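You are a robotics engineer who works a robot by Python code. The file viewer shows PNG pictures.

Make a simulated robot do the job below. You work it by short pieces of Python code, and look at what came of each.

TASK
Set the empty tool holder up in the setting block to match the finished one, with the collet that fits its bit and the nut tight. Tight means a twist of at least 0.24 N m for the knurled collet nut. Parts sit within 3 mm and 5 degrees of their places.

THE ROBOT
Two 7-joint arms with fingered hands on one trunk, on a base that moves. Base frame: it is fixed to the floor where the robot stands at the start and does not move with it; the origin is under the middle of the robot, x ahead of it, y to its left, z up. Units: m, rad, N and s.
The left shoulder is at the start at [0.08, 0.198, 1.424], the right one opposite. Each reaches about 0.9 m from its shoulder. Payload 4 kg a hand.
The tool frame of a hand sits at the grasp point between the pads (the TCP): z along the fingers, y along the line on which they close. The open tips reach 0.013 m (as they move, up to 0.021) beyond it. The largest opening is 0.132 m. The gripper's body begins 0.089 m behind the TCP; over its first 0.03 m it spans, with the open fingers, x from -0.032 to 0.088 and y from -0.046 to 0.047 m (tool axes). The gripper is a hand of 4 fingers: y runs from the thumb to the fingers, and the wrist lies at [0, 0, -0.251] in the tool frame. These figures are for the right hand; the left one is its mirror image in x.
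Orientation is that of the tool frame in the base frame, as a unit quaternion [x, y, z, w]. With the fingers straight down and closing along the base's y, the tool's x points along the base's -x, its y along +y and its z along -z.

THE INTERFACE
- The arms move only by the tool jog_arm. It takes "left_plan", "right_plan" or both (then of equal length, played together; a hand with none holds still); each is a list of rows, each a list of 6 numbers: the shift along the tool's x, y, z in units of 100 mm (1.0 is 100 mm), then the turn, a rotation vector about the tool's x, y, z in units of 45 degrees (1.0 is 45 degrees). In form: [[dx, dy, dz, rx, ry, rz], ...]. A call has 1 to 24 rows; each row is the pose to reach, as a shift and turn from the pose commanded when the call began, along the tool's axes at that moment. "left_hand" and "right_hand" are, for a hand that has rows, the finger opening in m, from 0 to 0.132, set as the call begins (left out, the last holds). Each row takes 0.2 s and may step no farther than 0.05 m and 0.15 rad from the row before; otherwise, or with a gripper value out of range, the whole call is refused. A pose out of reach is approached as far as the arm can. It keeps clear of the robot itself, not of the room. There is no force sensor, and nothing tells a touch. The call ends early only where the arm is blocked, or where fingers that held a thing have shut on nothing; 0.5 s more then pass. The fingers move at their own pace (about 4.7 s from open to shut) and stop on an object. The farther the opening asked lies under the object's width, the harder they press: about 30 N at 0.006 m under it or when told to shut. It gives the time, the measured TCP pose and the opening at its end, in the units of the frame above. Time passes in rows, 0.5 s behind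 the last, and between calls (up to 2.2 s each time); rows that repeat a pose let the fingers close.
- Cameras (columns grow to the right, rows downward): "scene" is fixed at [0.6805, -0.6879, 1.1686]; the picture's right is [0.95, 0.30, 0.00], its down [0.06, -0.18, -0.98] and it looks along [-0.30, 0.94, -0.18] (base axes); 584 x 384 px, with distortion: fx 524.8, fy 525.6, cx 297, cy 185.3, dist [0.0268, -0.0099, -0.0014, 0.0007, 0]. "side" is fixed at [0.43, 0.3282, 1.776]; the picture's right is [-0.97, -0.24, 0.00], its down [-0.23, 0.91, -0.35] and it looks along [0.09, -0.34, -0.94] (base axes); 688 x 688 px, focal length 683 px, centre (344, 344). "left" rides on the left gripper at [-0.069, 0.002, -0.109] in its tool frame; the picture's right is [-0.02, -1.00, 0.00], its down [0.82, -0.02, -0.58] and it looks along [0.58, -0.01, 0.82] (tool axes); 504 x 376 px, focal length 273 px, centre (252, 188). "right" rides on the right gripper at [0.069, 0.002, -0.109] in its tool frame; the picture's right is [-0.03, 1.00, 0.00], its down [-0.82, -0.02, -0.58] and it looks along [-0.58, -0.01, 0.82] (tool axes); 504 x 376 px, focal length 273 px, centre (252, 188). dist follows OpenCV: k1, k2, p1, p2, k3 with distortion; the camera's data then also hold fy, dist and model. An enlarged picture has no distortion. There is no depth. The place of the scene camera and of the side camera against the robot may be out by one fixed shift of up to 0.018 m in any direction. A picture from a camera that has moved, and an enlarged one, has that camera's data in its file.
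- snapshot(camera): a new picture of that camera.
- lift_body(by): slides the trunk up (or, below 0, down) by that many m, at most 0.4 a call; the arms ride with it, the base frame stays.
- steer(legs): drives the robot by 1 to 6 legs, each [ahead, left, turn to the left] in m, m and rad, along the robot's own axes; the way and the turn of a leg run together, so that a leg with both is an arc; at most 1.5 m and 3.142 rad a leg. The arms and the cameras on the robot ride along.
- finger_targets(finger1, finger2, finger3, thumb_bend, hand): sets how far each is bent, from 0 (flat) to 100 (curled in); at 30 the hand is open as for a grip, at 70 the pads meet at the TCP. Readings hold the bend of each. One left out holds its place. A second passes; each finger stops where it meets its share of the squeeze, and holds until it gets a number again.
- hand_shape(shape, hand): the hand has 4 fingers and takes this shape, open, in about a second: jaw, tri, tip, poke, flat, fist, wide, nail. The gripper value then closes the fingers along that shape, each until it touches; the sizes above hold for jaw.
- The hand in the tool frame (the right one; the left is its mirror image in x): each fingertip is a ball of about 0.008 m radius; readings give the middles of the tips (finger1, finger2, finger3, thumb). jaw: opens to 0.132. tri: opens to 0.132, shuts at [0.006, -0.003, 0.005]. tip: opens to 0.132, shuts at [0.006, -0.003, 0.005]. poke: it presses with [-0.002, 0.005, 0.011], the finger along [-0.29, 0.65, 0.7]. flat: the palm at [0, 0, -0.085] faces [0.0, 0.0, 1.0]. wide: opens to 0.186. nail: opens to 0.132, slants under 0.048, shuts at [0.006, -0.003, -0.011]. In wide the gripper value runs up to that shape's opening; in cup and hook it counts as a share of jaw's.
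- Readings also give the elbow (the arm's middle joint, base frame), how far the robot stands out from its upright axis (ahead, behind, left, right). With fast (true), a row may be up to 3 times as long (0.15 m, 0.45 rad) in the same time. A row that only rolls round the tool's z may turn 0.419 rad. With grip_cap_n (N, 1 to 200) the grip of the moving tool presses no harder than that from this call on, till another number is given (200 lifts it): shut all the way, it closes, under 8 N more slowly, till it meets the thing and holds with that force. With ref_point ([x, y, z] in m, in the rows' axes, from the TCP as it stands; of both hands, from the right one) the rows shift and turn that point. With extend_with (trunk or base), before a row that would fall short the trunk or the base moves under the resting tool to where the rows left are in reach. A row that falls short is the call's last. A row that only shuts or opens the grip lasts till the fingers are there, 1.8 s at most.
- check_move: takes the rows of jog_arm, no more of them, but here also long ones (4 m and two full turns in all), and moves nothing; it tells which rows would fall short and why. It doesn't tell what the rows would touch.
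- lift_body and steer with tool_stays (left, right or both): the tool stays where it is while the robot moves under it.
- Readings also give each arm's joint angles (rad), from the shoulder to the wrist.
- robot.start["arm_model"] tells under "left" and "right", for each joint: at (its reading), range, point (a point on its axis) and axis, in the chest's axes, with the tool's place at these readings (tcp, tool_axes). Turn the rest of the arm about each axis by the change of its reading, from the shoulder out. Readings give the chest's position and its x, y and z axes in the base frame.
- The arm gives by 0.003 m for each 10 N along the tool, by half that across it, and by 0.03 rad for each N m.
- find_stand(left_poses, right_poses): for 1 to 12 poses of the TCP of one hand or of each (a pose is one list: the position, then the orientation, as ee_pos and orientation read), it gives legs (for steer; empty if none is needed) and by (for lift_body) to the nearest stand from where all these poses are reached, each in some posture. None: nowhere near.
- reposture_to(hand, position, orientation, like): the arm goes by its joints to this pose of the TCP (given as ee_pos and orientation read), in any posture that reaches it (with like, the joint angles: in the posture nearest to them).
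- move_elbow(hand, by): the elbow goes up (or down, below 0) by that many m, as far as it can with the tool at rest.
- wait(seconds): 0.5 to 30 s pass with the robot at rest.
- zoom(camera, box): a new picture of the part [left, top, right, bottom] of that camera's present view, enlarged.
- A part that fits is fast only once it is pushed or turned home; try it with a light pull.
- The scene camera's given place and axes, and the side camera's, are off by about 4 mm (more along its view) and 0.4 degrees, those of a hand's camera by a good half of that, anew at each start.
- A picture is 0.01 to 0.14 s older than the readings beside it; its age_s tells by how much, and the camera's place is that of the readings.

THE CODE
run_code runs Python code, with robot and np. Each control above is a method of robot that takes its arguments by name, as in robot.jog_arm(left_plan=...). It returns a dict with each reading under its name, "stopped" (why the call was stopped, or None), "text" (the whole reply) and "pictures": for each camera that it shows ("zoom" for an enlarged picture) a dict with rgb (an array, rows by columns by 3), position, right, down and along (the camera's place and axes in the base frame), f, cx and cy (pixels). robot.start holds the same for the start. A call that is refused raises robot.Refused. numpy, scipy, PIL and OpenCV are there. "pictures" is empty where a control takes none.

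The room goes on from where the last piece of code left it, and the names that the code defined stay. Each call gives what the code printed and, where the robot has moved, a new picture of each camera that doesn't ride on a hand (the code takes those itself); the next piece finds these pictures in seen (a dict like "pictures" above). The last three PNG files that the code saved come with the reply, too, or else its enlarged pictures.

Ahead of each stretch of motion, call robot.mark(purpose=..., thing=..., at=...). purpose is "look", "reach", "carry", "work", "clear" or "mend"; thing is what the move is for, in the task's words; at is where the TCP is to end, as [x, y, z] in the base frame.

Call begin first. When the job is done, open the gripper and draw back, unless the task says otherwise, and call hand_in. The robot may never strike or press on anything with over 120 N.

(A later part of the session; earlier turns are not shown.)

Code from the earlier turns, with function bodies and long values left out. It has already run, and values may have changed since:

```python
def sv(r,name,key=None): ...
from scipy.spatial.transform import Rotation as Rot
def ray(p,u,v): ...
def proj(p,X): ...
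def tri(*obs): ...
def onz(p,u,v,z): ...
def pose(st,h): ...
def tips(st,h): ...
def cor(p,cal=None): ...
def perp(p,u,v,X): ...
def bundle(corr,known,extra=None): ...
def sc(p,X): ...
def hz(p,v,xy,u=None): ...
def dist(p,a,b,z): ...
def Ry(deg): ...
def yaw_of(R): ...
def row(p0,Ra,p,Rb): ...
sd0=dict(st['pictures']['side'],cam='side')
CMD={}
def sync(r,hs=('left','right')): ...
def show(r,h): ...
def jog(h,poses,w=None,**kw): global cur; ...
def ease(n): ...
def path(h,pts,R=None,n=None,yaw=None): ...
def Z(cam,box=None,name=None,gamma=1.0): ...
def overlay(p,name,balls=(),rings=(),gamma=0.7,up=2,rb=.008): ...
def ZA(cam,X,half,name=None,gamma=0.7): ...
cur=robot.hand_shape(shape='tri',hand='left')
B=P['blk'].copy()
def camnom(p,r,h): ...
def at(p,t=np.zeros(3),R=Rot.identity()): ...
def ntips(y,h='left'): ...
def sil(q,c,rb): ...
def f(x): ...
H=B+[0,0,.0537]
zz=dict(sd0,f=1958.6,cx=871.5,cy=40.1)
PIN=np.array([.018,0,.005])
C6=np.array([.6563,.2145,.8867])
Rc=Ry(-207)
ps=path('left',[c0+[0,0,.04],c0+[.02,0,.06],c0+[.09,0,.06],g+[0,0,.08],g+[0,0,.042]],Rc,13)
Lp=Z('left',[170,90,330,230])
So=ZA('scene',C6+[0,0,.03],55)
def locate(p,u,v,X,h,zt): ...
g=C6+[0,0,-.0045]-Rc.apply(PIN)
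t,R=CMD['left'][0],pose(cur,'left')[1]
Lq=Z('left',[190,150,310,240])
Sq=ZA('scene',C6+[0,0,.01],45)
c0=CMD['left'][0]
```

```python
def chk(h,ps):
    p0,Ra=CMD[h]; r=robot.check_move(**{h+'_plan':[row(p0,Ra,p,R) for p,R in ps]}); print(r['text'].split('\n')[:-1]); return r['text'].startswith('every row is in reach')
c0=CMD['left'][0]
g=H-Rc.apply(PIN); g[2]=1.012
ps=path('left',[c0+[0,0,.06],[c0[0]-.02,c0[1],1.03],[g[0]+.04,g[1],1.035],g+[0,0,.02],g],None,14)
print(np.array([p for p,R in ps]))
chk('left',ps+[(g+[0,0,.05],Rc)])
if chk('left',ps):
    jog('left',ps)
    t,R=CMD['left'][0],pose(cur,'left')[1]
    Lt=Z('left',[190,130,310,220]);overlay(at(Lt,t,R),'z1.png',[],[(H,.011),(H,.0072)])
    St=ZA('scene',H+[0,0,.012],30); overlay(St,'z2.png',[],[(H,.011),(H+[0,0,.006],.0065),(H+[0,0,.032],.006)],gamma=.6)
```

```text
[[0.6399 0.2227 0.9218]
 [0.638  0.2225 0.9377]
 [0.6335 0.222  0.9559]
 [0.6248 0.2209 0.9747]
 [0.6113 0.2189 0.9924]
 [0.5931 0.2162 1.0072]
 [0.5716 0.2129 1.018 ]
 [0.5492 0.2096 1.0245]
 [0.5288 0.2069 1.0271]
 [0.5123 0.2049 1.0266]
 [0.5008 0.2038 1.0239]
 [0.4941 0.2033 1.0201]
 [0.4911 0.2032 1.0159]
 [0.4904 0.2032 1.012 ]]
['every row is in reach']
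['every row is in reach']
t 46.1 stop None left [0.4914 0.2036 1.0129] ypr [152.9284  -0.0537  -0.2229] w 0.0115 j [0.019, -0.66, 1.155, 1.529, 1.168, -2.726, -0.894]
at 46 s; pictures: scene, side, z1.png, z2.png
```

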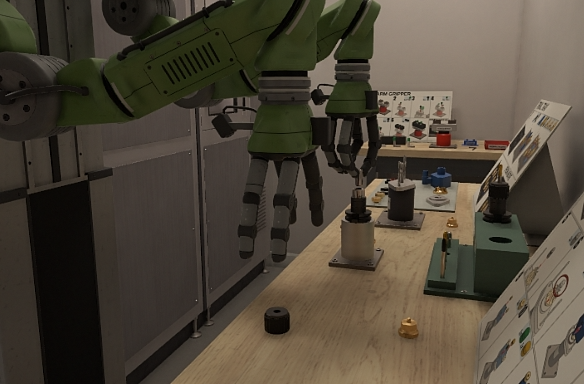

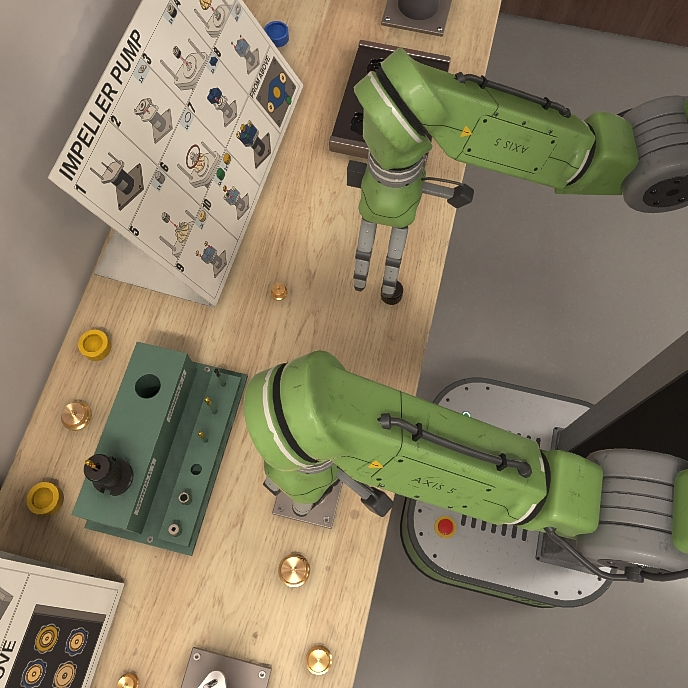

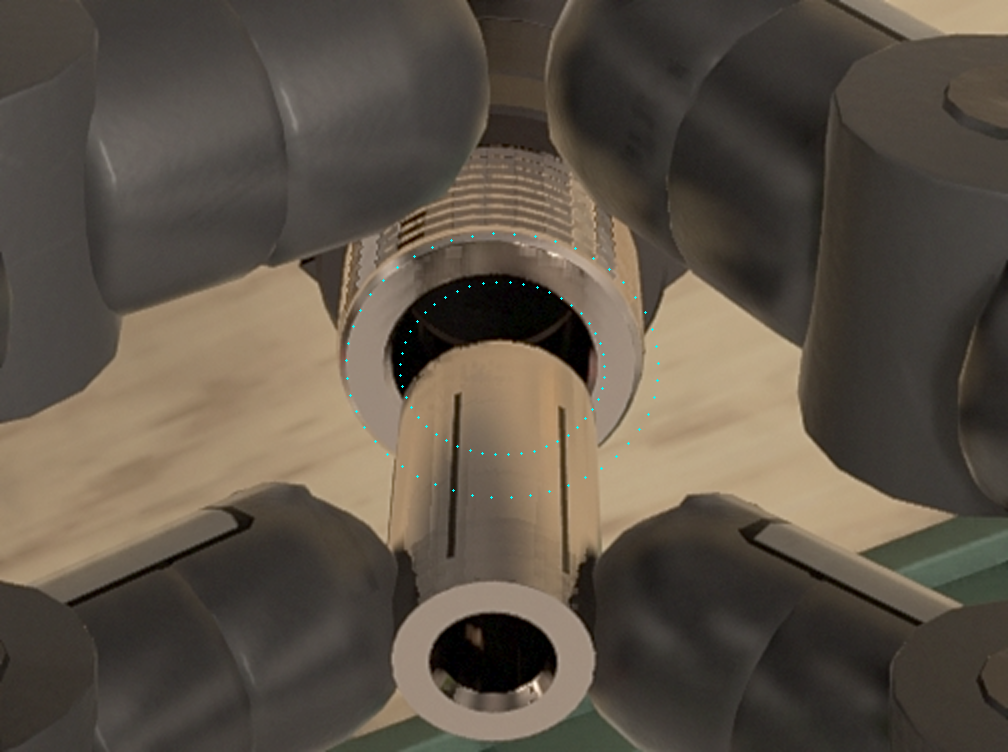

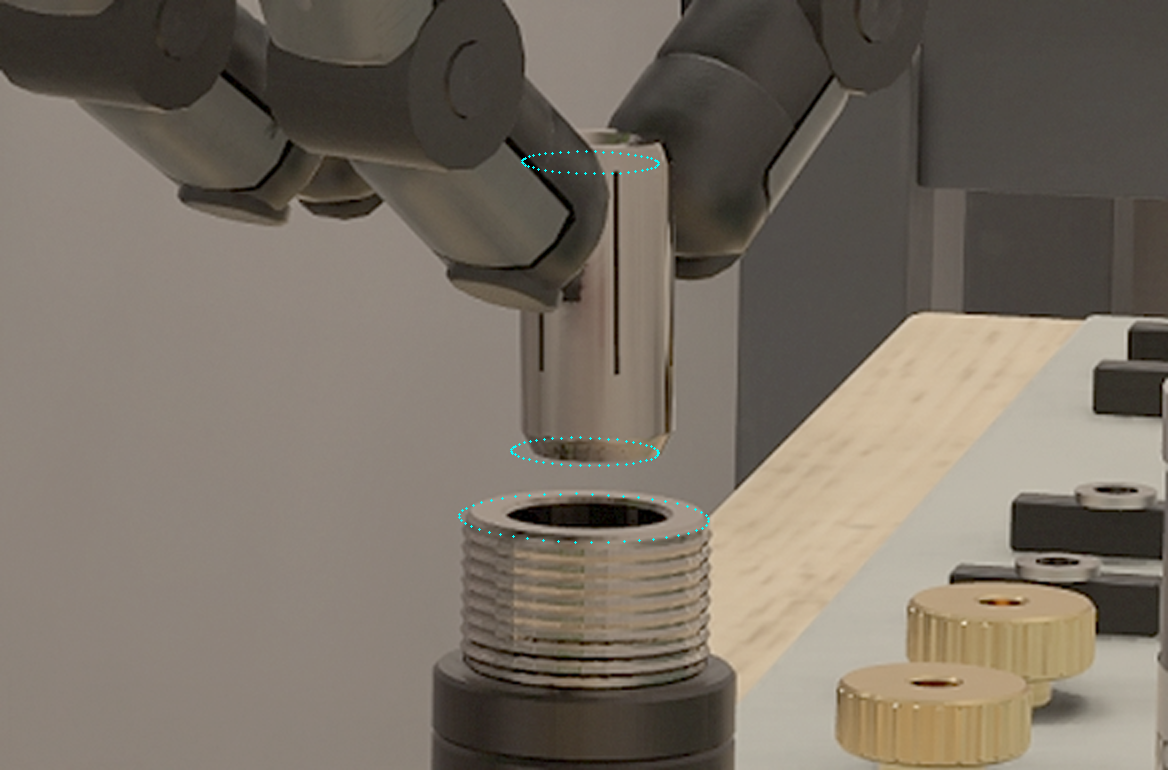

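```python
c0=CMD['left'][0];d=np.array([-.0009,-.00025,0])
jog('left',path('left',[c0+d+[0,0,-.001],c0+d+[0,0,-.008],c0+d+[.0002,0,-.022]],None,7))
Su=ZA('scene',H+[0,0,.012],30); overlay(Su,'z2.png',[],[(H,.011),(H+[0,0,.012],.006)],gamma=.6)
Lu=Z('left',[190,130,310,220],'z1.png',.7)
```

```text
t 48.4 stop None left [0.4913 0.2022 0.9917] ypr [152.8161   0.2803  -0.3036] w 0.0096 j [0.017, -0.634, 1.061, 1.55, 1.056, -2.594, -1.005]
at 48 s; pictures: scene, side, z2.png, z1.png
```

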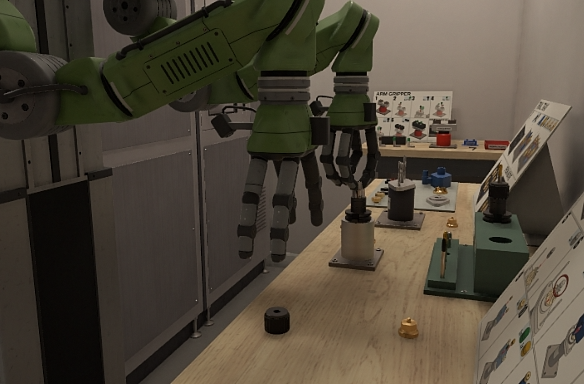

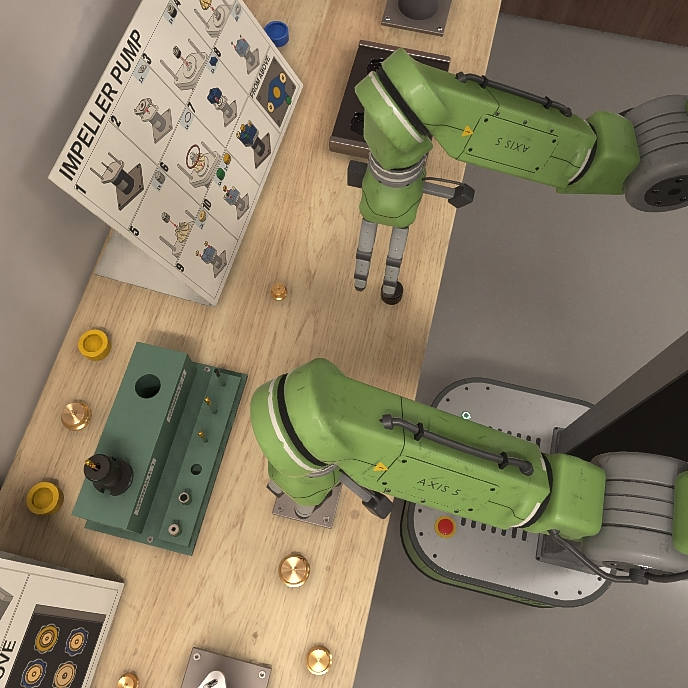

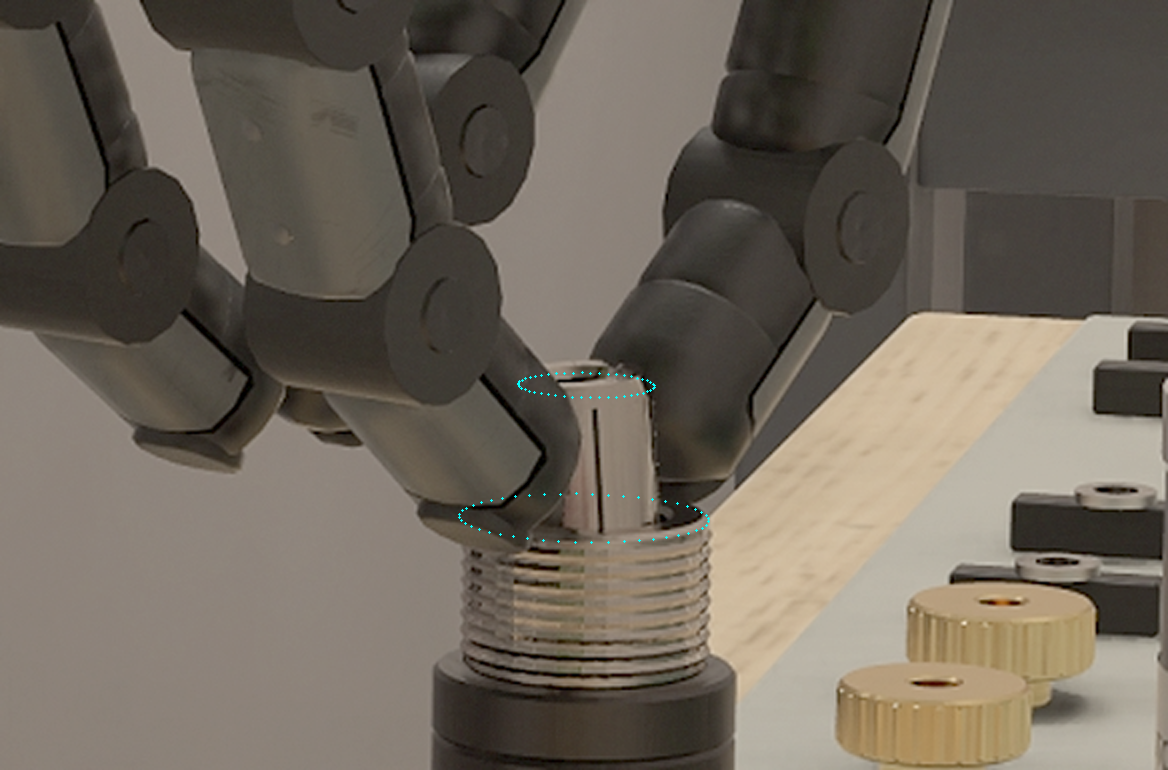

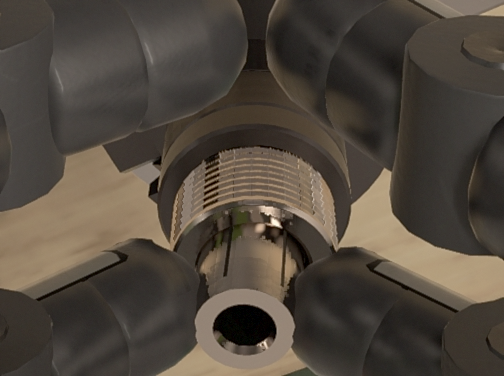

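```python
robot.mark(purpose='clear',thing='collet that fits the bit',at=list(map(float,CMD['left'][0]+[0,0,.02])))
jog('left',[CMD['left']],w=0.022)
Sv=ZA('scene',H+[0,0,.012],30); overlay(Sv,'z2.png',[],[(H,.011),(H+[0,0,.008],.006)],gamma=.6)
Lv=Z('left',[190,130,310,220],'z1.png',.7)
```

```text
t 49.3 stop None left [0.4905 0.2035 0.9904] ypr [152.8169  -0.0269  -0.1114] w 0.0218 j [0.017, -0.634, 1.058, 1.548, 1.054, -2.592, -1.005]
at 49 s; pictures: scene, side, z2.png, z1.png
```

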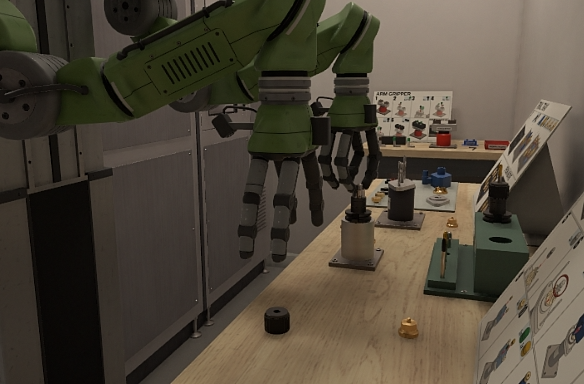

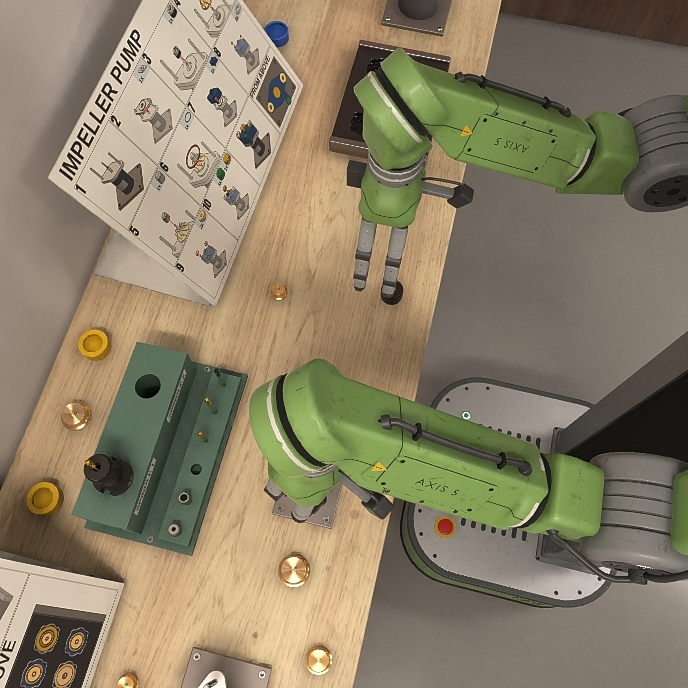

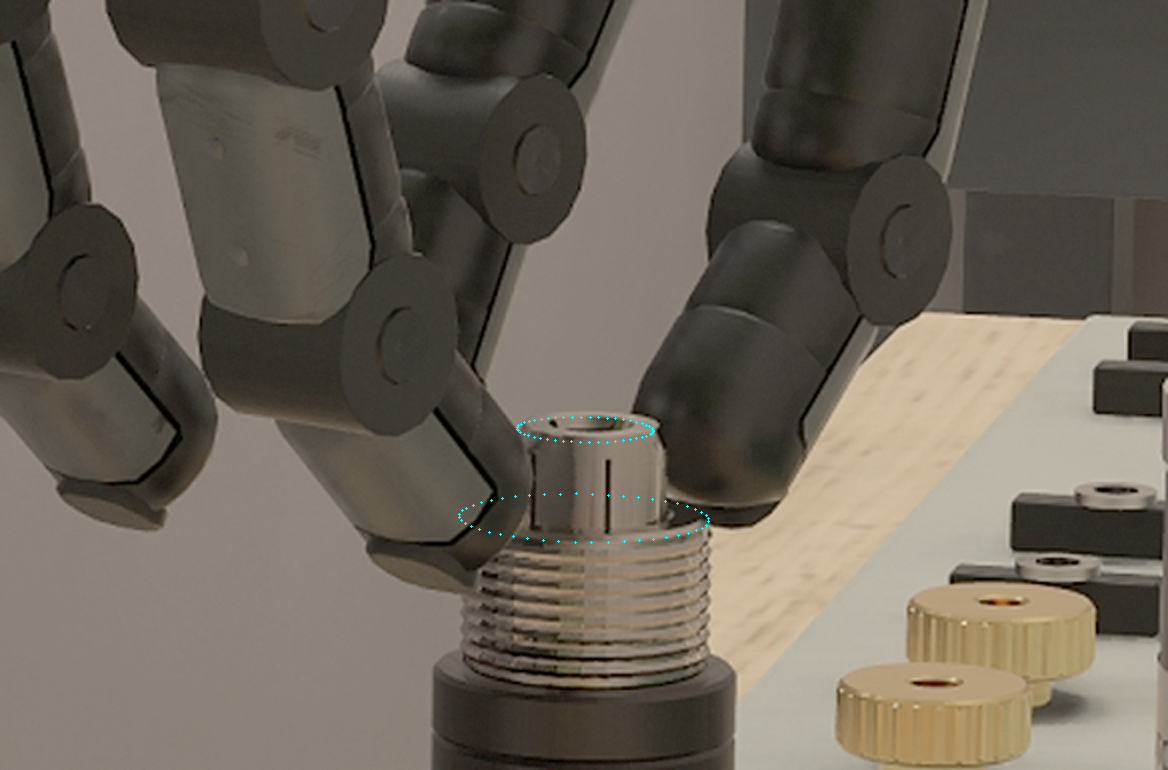

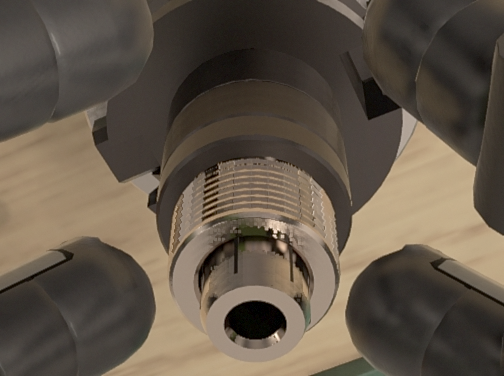

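```python
BT=np.array([.656,.135,.9331])
g=BT+[0,0,-.023]-Rc.apply(PIN)
robot.mark(purpose='reach',thing='long gold bit',at=list(map(float,g)))
c0=CMD['left'][0]
ps=path('left',[c0+[0,0,.035],c0+[.05,-.02,.035],g+[0,0,.085],g+[0,0,.033]],None,11)
print(np.array([p for p,R in ps]))
jog('left',ps)
t,R=CMD['left'][0],pose(cur,'left')[1]
Lw=Z('left',[180,110,320,215]);overlay(at(Lw,t,R),'z1.png',R.apply(ntips(.019))+t,[(BT+[0,0,-.003],.003),(BT+[0,0,-.0205],.003),(BT+[0,0,-.062],.0035)])
Sw=ZA('scene',BT+[0,0,-.005],45); overlay(Sw,'z2.png',R.apply(ntips(.019))+t,[(BT+[0,0,-.003],.003),(BT+[0,0,-.0205],.003)],gamma=.6)
```

```text
[[0.4906 0.2025 0.9971]
 [0.4947 0.2009 1.0048]
 [0.5042 0.1971 1.0112]
 [0.5202 0.1907 1.0146]
 [0.5426 0.1818 1.0139]
 [0.5687 0.1714 1.0085]
 [0.5947 0.1611 0.999 ]
 [0.6164 0.1525 0.9864]
 [0.631  0.1467 0.9725]
 [0.6382 0.1439 0.9592]
 [0.64   0.1432 0.9481]]
t 51.9 stop None left [0.6403 0.1438 0.9478] ypr [152.7055  -0.1113   0.027 ] w 0.0217 j [-0.12, 0.017, 0.749, 1.037, 0.815, -2.265, -1.107]
at 52 s; pictures: scene, side, z1.png, z2.png
```

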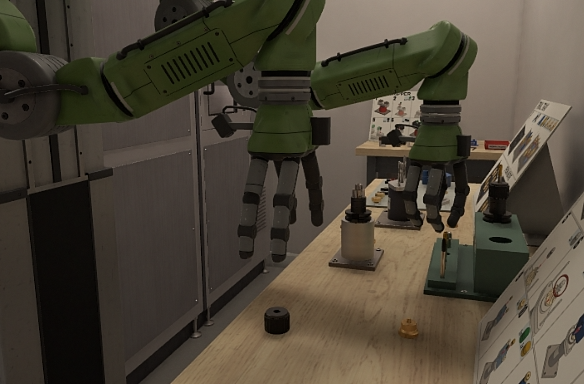

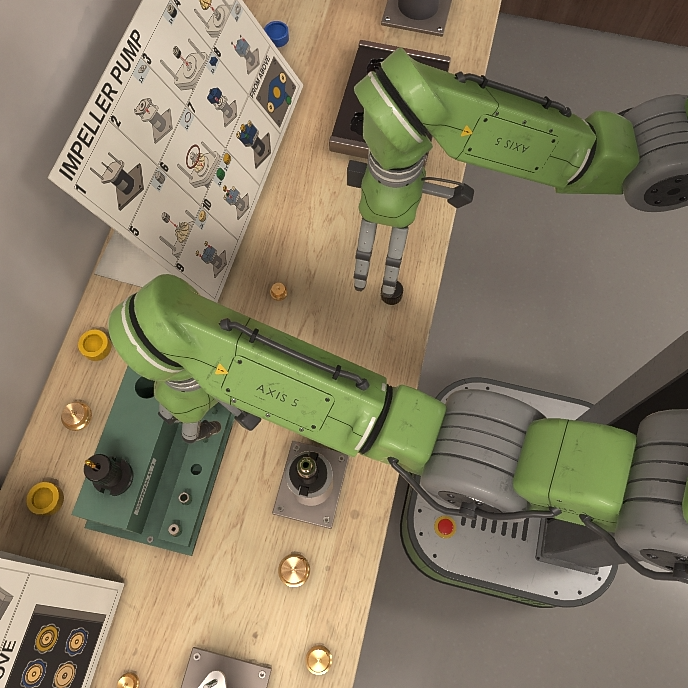

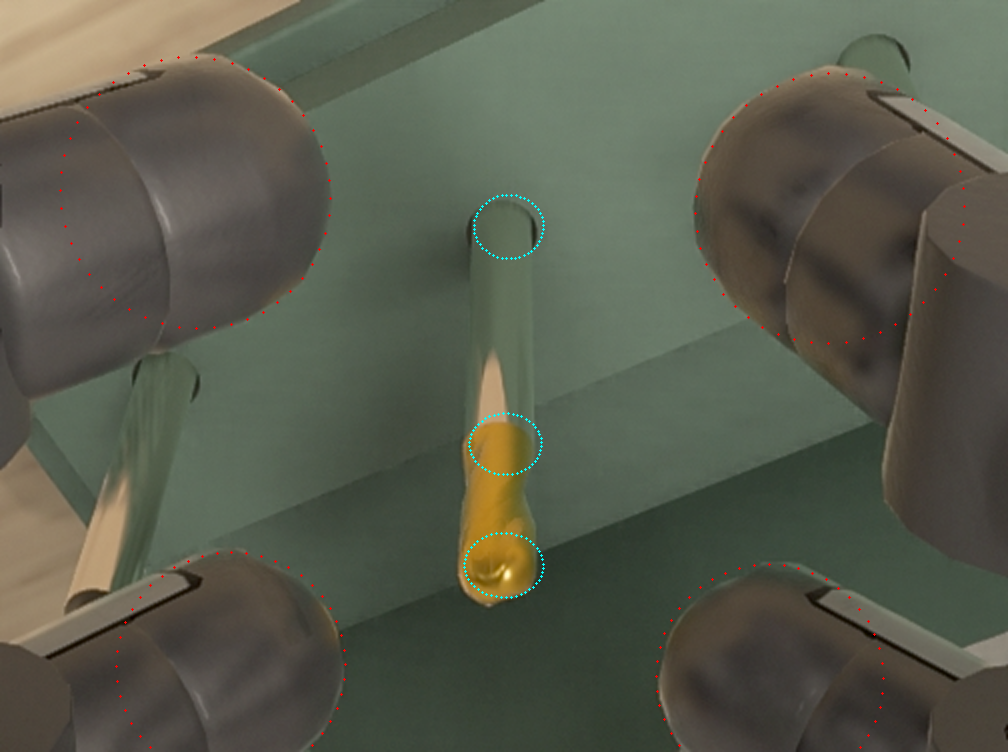

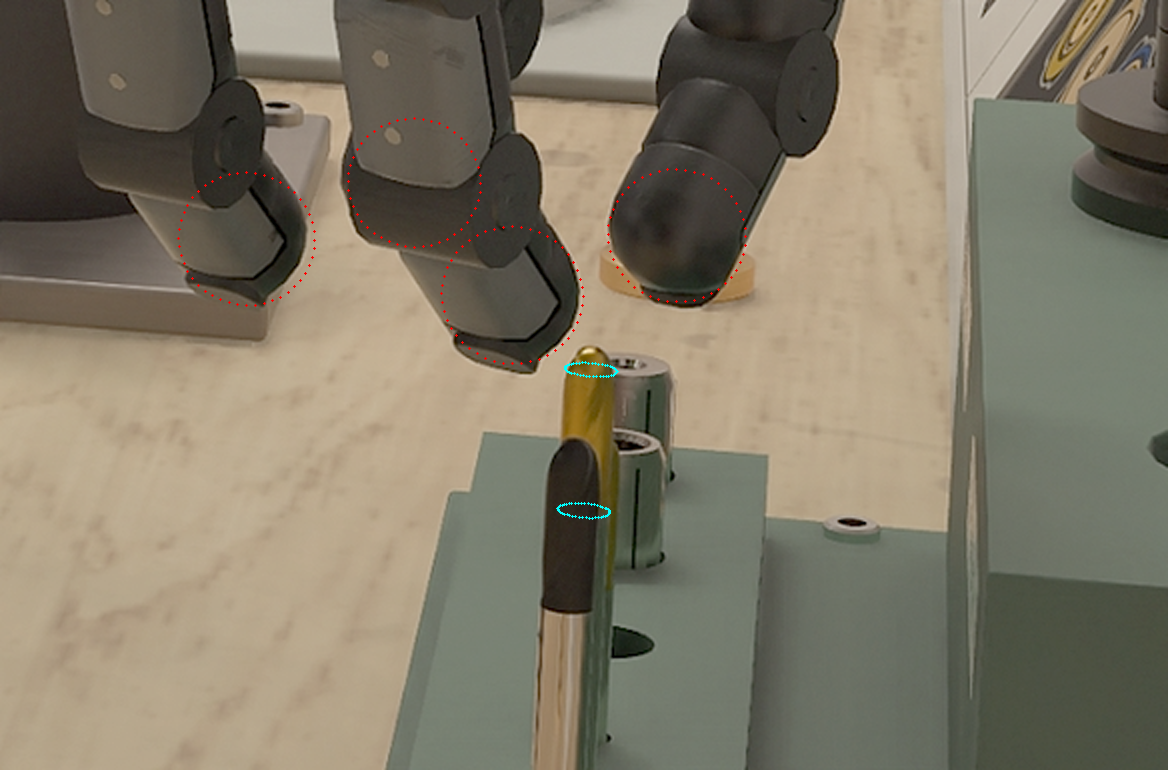

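```python
Dc=ZA('side',H,35);overlay(Dc,'z3.png',[],[(H,.011),(H+[0,0,.0082],.006),(B,.0286)],up=1)
g2=g+[.0001,-.0006,0.0003]
jog('left',path('left',[g2+[0,0,.02],g2],None,6))
t,R=g,pose(cur,'left')[1]
Lx=Z('left',[180,130,320,260]);overlay(at(Lx,t,R),'z1.png',R.apply(ntips(.019))+t,[(BT+[0,0,-.003],.003),(BT+[0,0,-.0205],.003),(BT+[0,0,-.062],.0035)])
cur=robot.finger_targets(finger2=73,finger3=73,hand='left');show(cur,'left');print(cur['left_fingertips'],cur['left_bend'])
Ly=Z('left',[180,130,320,260]);overlay(at(Ly,t,R),'z2.png',[],[(BT+[0,0,-.003],.003),(BT+[0,0,-.0205],.003),(BT+[0,0,-.062],.0035)])
```

```text
t 53.5 stop None left [0.6405 0.1434 0.9146] ypr [152.8169  -0.0269  -0.1114] w 0.0217 j [-0.12, 0.047, 0.656, 1.021, 0.735, -2.135, -1.187]
t 54.6 stop None left [0.6406 0.1433 0.9149] ypr [152.8169  -0.0269  -0.1114] w 0.0228 j [-0.12, 0.045, 0.656, 1.023, 0.735, -2.135, -1.187]
[[-0.0179, 0.0188, 0.0054], [0.0181, 0.0078, 0.0037], [0.0177, -0.0108, 0.0038], [-0.0184, -0.0191, 0.0049]] [63.0, 70.0, 69.0, 64.0]
at 55 s; pictures: scene, side, z3.png, z1.png, z2.png
```

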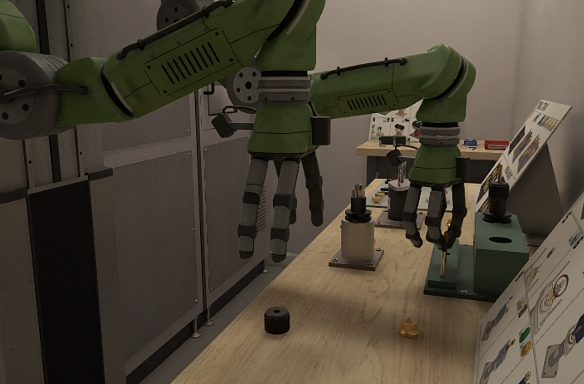

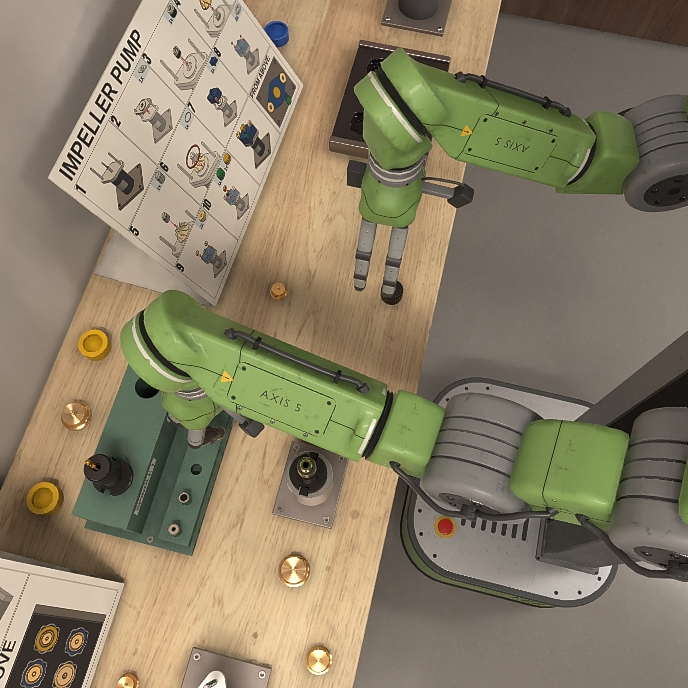

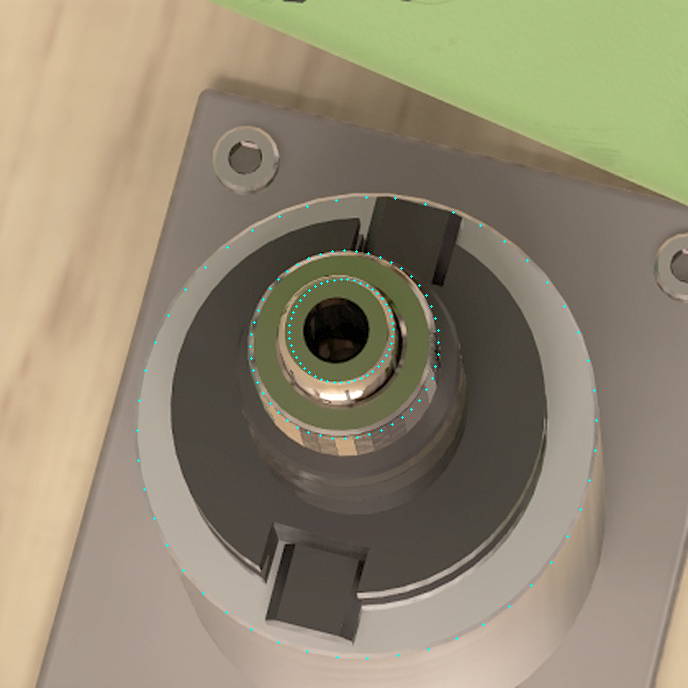

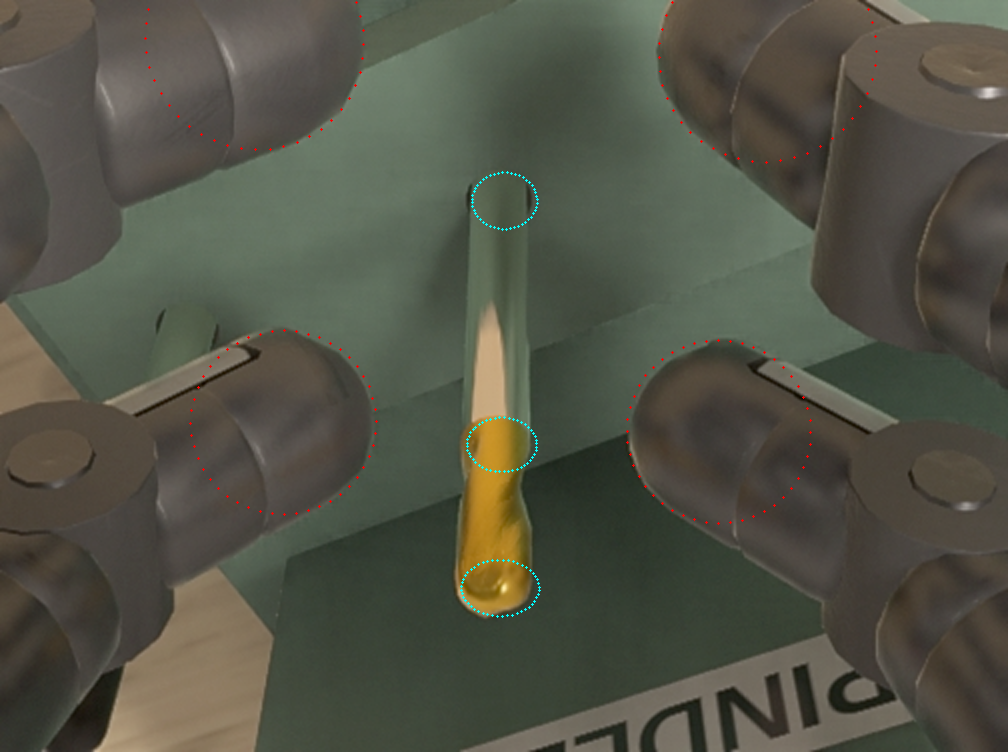

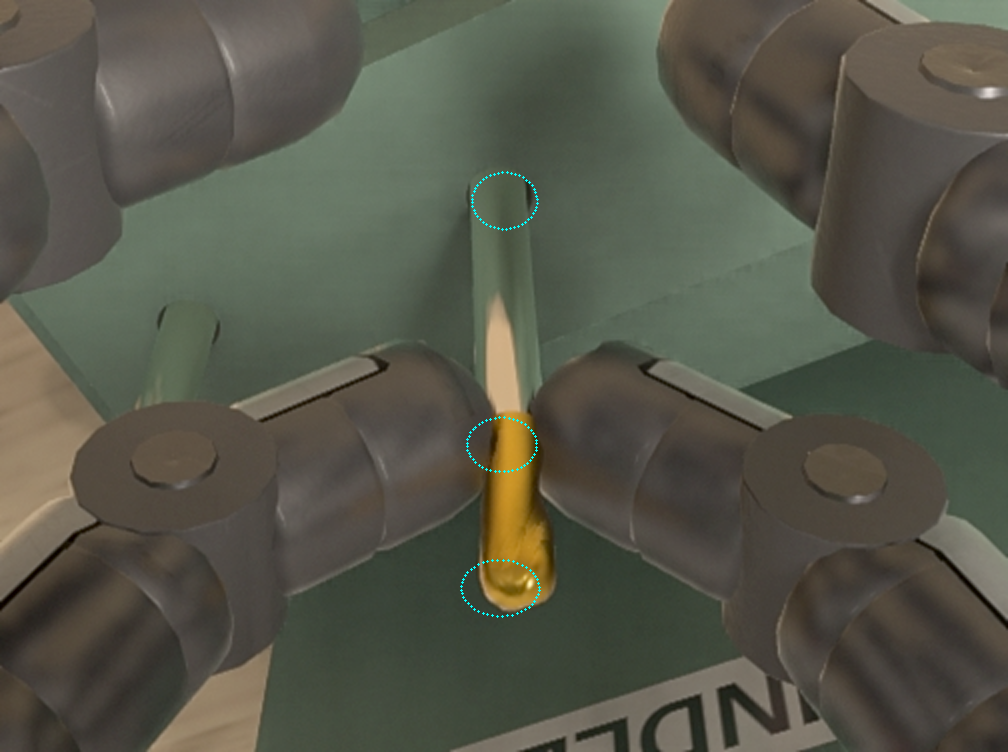

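```python
CT=onz(cor(Dc),336,329.5,H[2]+.0082);print(CT)
gb=CT-Rc.apply(PIN+[0,-.0012,0]); gb[2]=1.05
robot.mark(purpose='carry',thing='long gold bit',at=[float(gb[0]),float(gb[1]),1.005])
c0=CMD['left'][0]; s_=-.001*np.array([.454,.891,0])
first=[(c0+s_+[0,0,z],Rc) for z in (.002,.008,.018)]
sv_=CMD['left'];CMD['left']=first[-1]
ps=first+path('left',[c0+s_+[0,0,.075],[c0[0]-.02,c0[1],1.06],[gb[0]+.04,gb[1]-.015,1.07],gb+[0,0,.016],gb],None,14)
CMD['left']=sv_
print(np.array([p for p,R in ps]))
if chk('left',ps):
    jog('left',ps);print(cur['left_fingertips'],cur['left_bend'])
    t,R=CMD['left'][0],pose(cur,'left')[1]
    Lz=Z('left',[175,125,325,240]);overlay(at(Lz,t,R),'z1.png',[],[(H,.011),(CT,.006)])
    Sz=ZA('scene',H+[0,0,.04],45); overlay(Sz,'z2.png',[],[(CT,.006),(CT+[0,0,.006],.003),(CT+[0,0,.04],.003),(CT+[0,0,.075],.003)],gamma=.6)
```

```text
[0.507  0.195  0.9874]
[[0.6396 0.1417 0.9174]
 [0.6396 0.1417 0.9234]
 [0.6396 0.1417 0.9334]
 [0.6392 0.1417 0.9455]
 [0.6374 0.1421 0.9614]
 [0.6329 0.1433 0.9801]
 [0.6244 0.1462 1.0001]
 [0.6109 0.1512 1.0195]
 [0.5928 0.1585 1.0362]
 [0.5714 0.1675 1.0489]
 [0.5492 0.177  1.057 ]
 [0.5288 0.1859 1.0609]
 [0.5123 0.193  1.0614]
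 [0.5008 0.1978 1.0596]
 [0.4941 0.2006 1.0565]
 [0.4911 0.2018 1.0531]
 [0.4904 0.2021 1.05  ]]
['every row is in reach']
t 58.3 stop None left [0.4924 0.2029 1.0494] ypr [152.8169  -0.0269  -0.1114] w 0.0228 j [0.016, -0.819, 1.468, 1.363, 1.14, -2.693, -0.918]
[[-0.0179, 0.0188, 0.0054], [0.0181, 0.0078, 0.0037], [0.0177, -0.0108, 0.0038], [-0.0184, -0.0187, 0.007]] [63.0, 70.0, 69.0, 64.0]
at 58 s; pictures: scene, side, z1.png, z2.png
```

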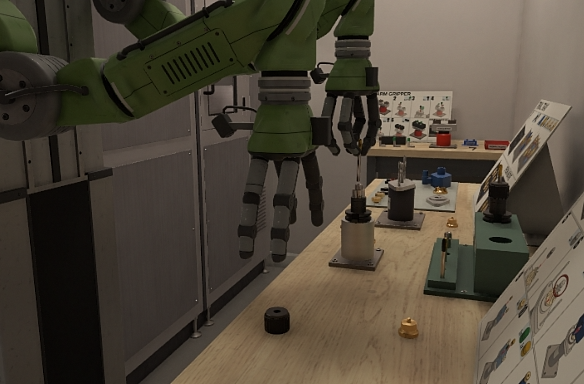

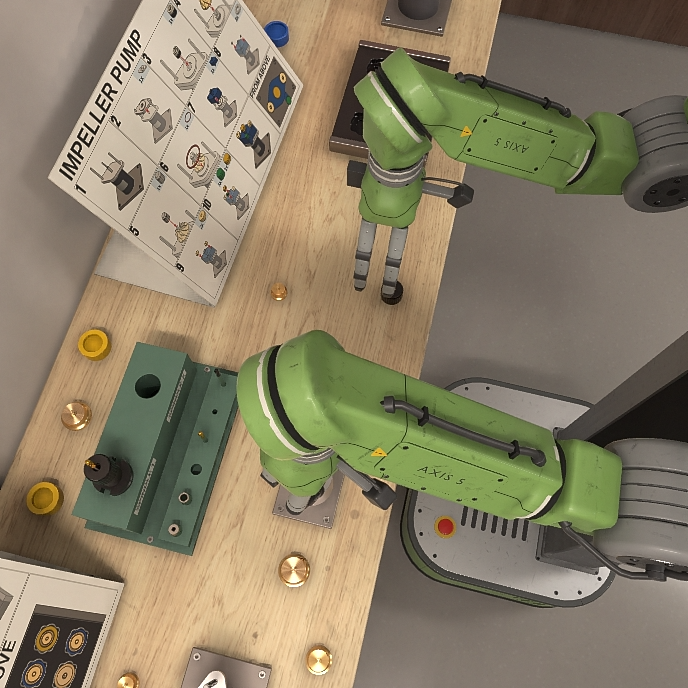

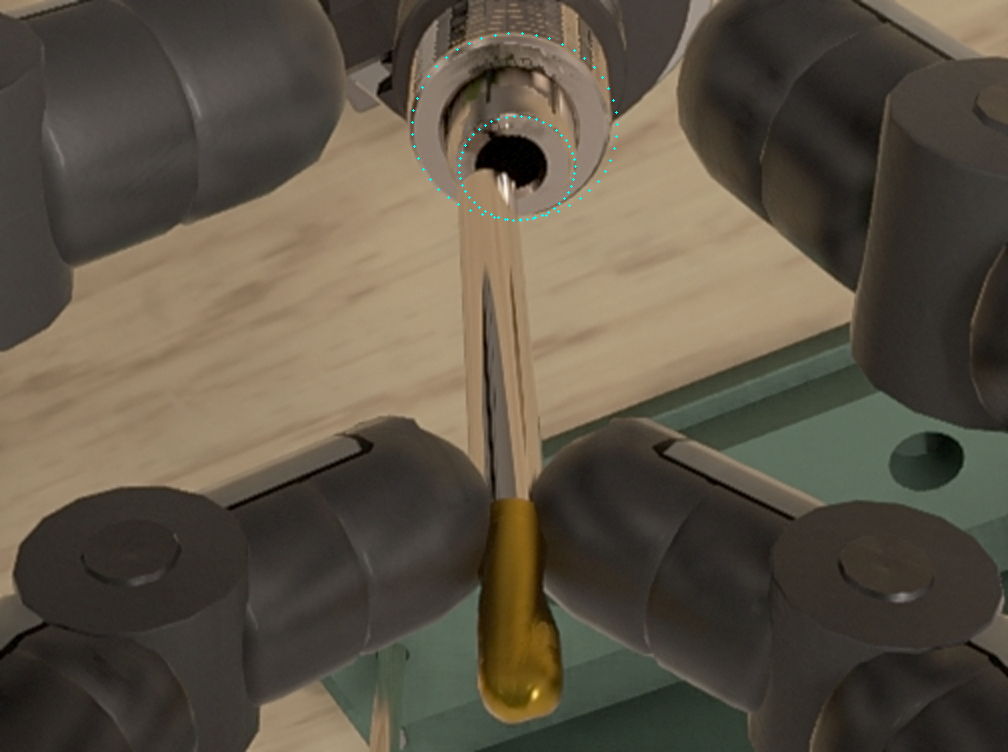

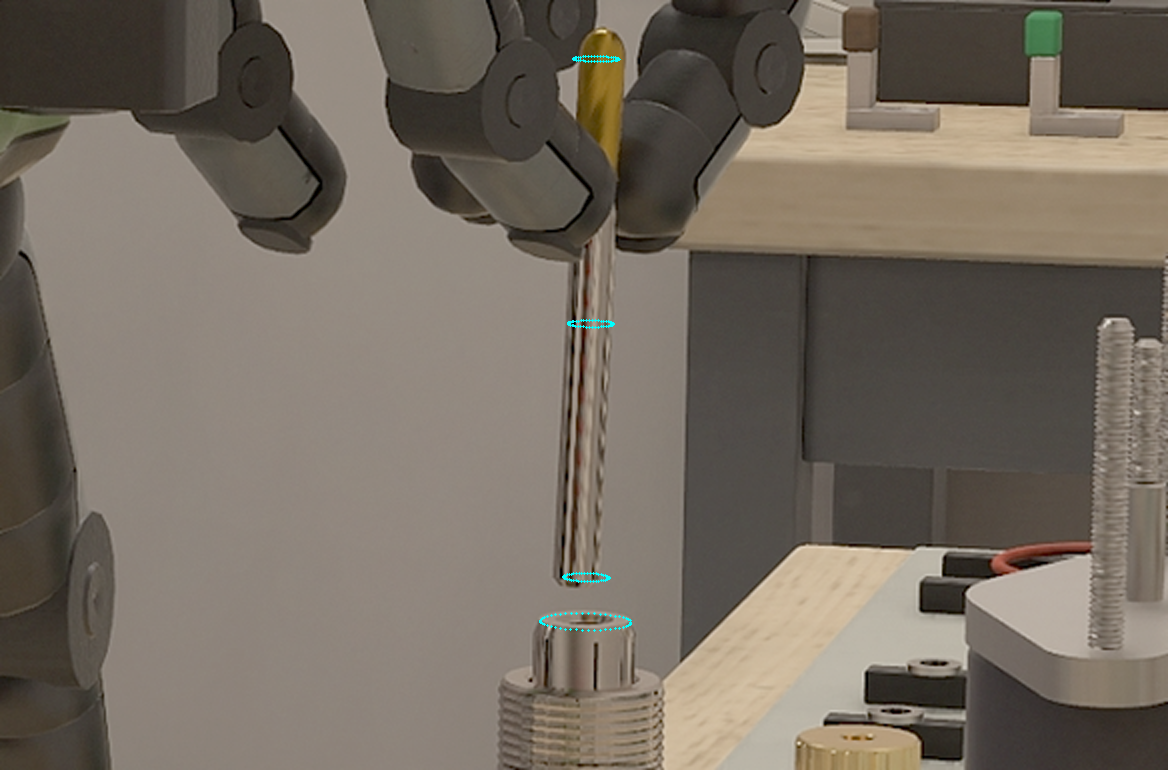

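```python
t=locate(Lz,511/2,165/2,CT,'left',1.0497);R=pose(cur,'left')[1];print(t)
q=cor(at(Lz,t,R));s=cor(Sz)
bot,e1=tri((q,488/2,193/2),(s,577/2,583/2));top,e2=tri((q,520/2,688/2),(s,602.5/2,51/2))
print(bot,e1,top,e2,np.linalg.norm(top-bot))
ax=(top-bot)/np.linalg.norm(top-bot);rv=np.cross(ax,[0,0,1]);print(np.degrees(rv))
dR=Rot.from_rotvec(rv)
newbot=CT+[0,0,.0018]
tn=newbot+dR.apply(t-bot)
if np.linalg.norm(rv)<.09 and np.linalg.norm(tn-t)<.006:
    CMD['left']=(t,CMD['left'][1])
    jog('left',path('left',[tn],dR*CMD['left'][1],3))
    t,R=CMD['left'][0],pose(cur,'left')[1]
    Lz2=Z('left',[215,122,295,182]);overlay(at(Lz2,t,R),'z1.png',[],[(CT,.006)])
    Sz2=ZA('scene',H+[0,0,.028],30); overlay(Sz2,'z2.png',[],[(CT,.006),(CT+[0,0,.006],.003),(CT+[0,0,.04],.003)],gamma=.6)
```

```text
[0.4912 0.2024 1.0497]
[0.5062 0.1928 0.9929] [0.0, 0.0] [0.5079 0.1954 1.0635] [0.0002, 0.0002] 0.07060543624841761
[ 2.0868 -1.3741  0.    ]
t 59.2 stop None left [0.4908 0.202  1.0465] ypr [152.9229   0.2702  -2.3047] w 0.0228 j [-0.012, -0.815, 1.415, 1.422, 1.082, -2.665, -0.929]
at 59 s; pictures: scene, side, z1.png, z2.png
```

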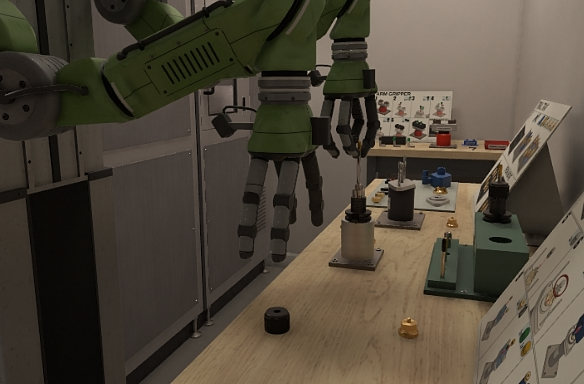

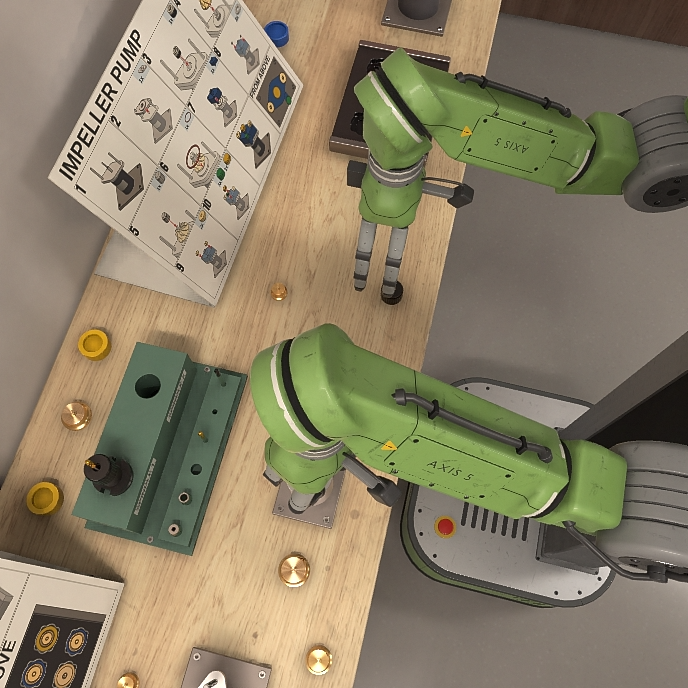

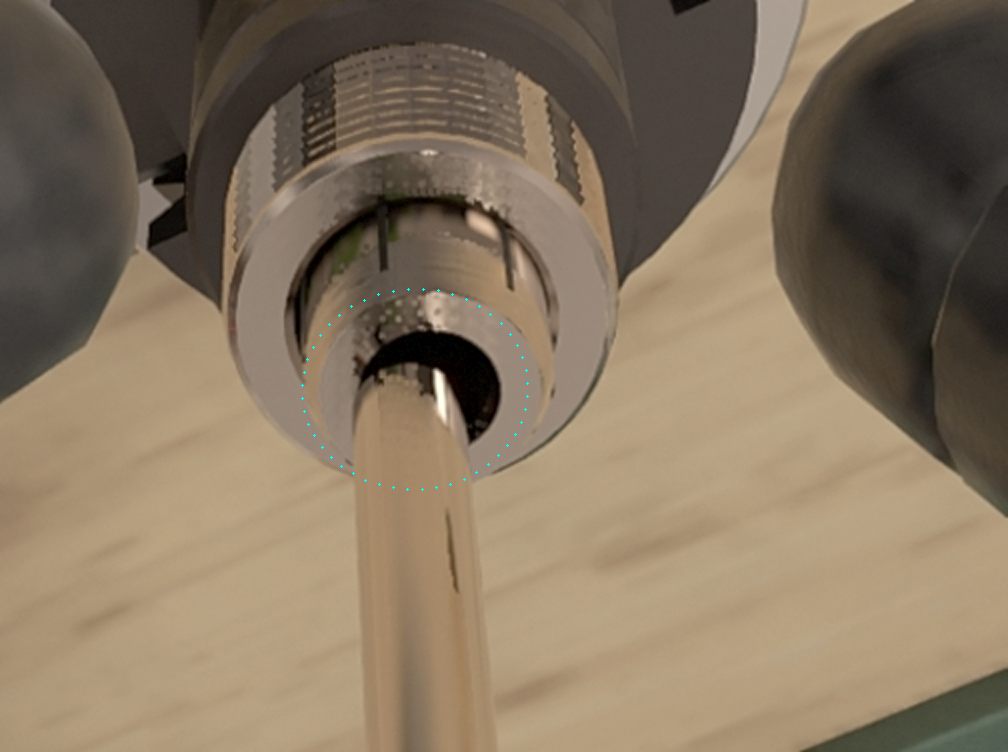

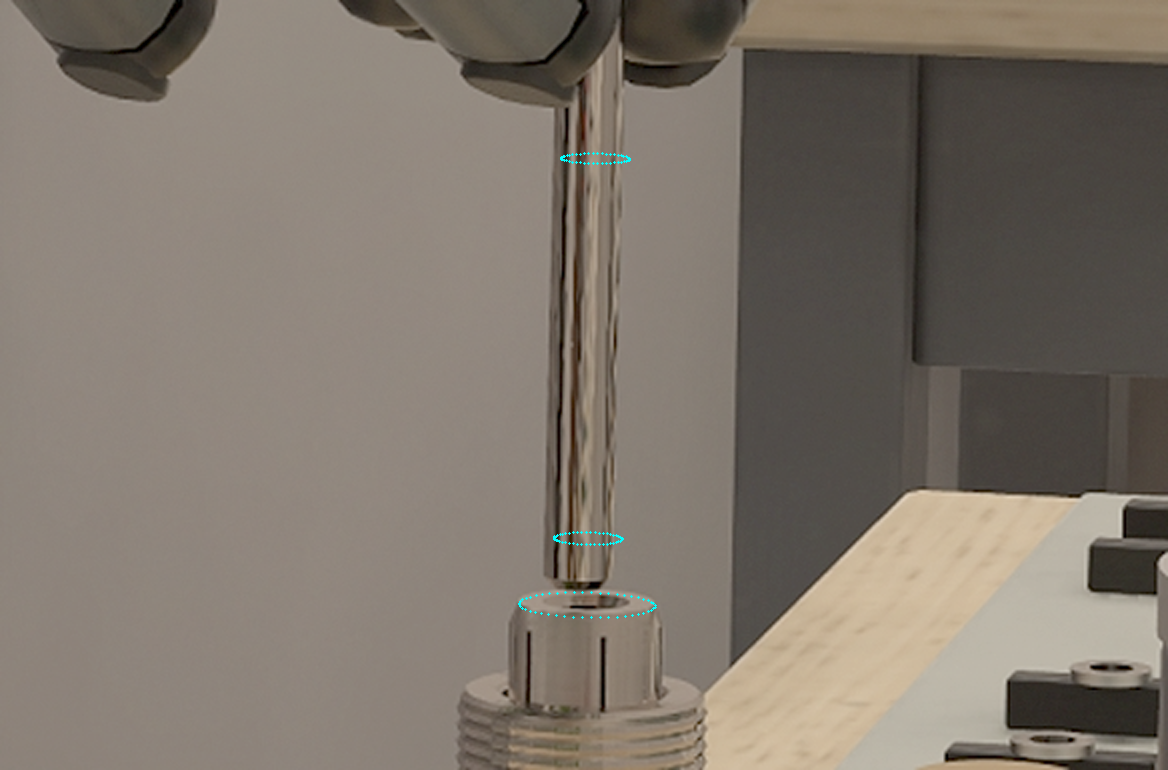

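```python
c0=CMD['left'][0];Rb=CMD['left'][1];d=np.array([.00075,.0008,0])
jog('left',[(c0+d+[0,0,-z],Rb) for z in (0,.001,.003,.006,.010,.014)])
Lz3=Z('left',[175,125,325,240],'z1.png',.7)
Sz3=ZA('scene',H+[0,0,.035],40); overlay(Sz3,'z2.png',[],[(CT,.006),(CT+[0,0,.006],.003),(CT+[0,0,.03],.003),(CT+[0,0,.0585],.003)],gamma=.6)
```

```text
t 60.7 stop None left [0.4903 0.2039 1.0316] ypr [153.0324   0.3305  -2.5546] w 0.0228 j [-0.01, -0.78, 1.335, 1.452, 1.035, -2.613, -0.976]
at 61 s; pictures: scene, side, z1.png, z2.png
```

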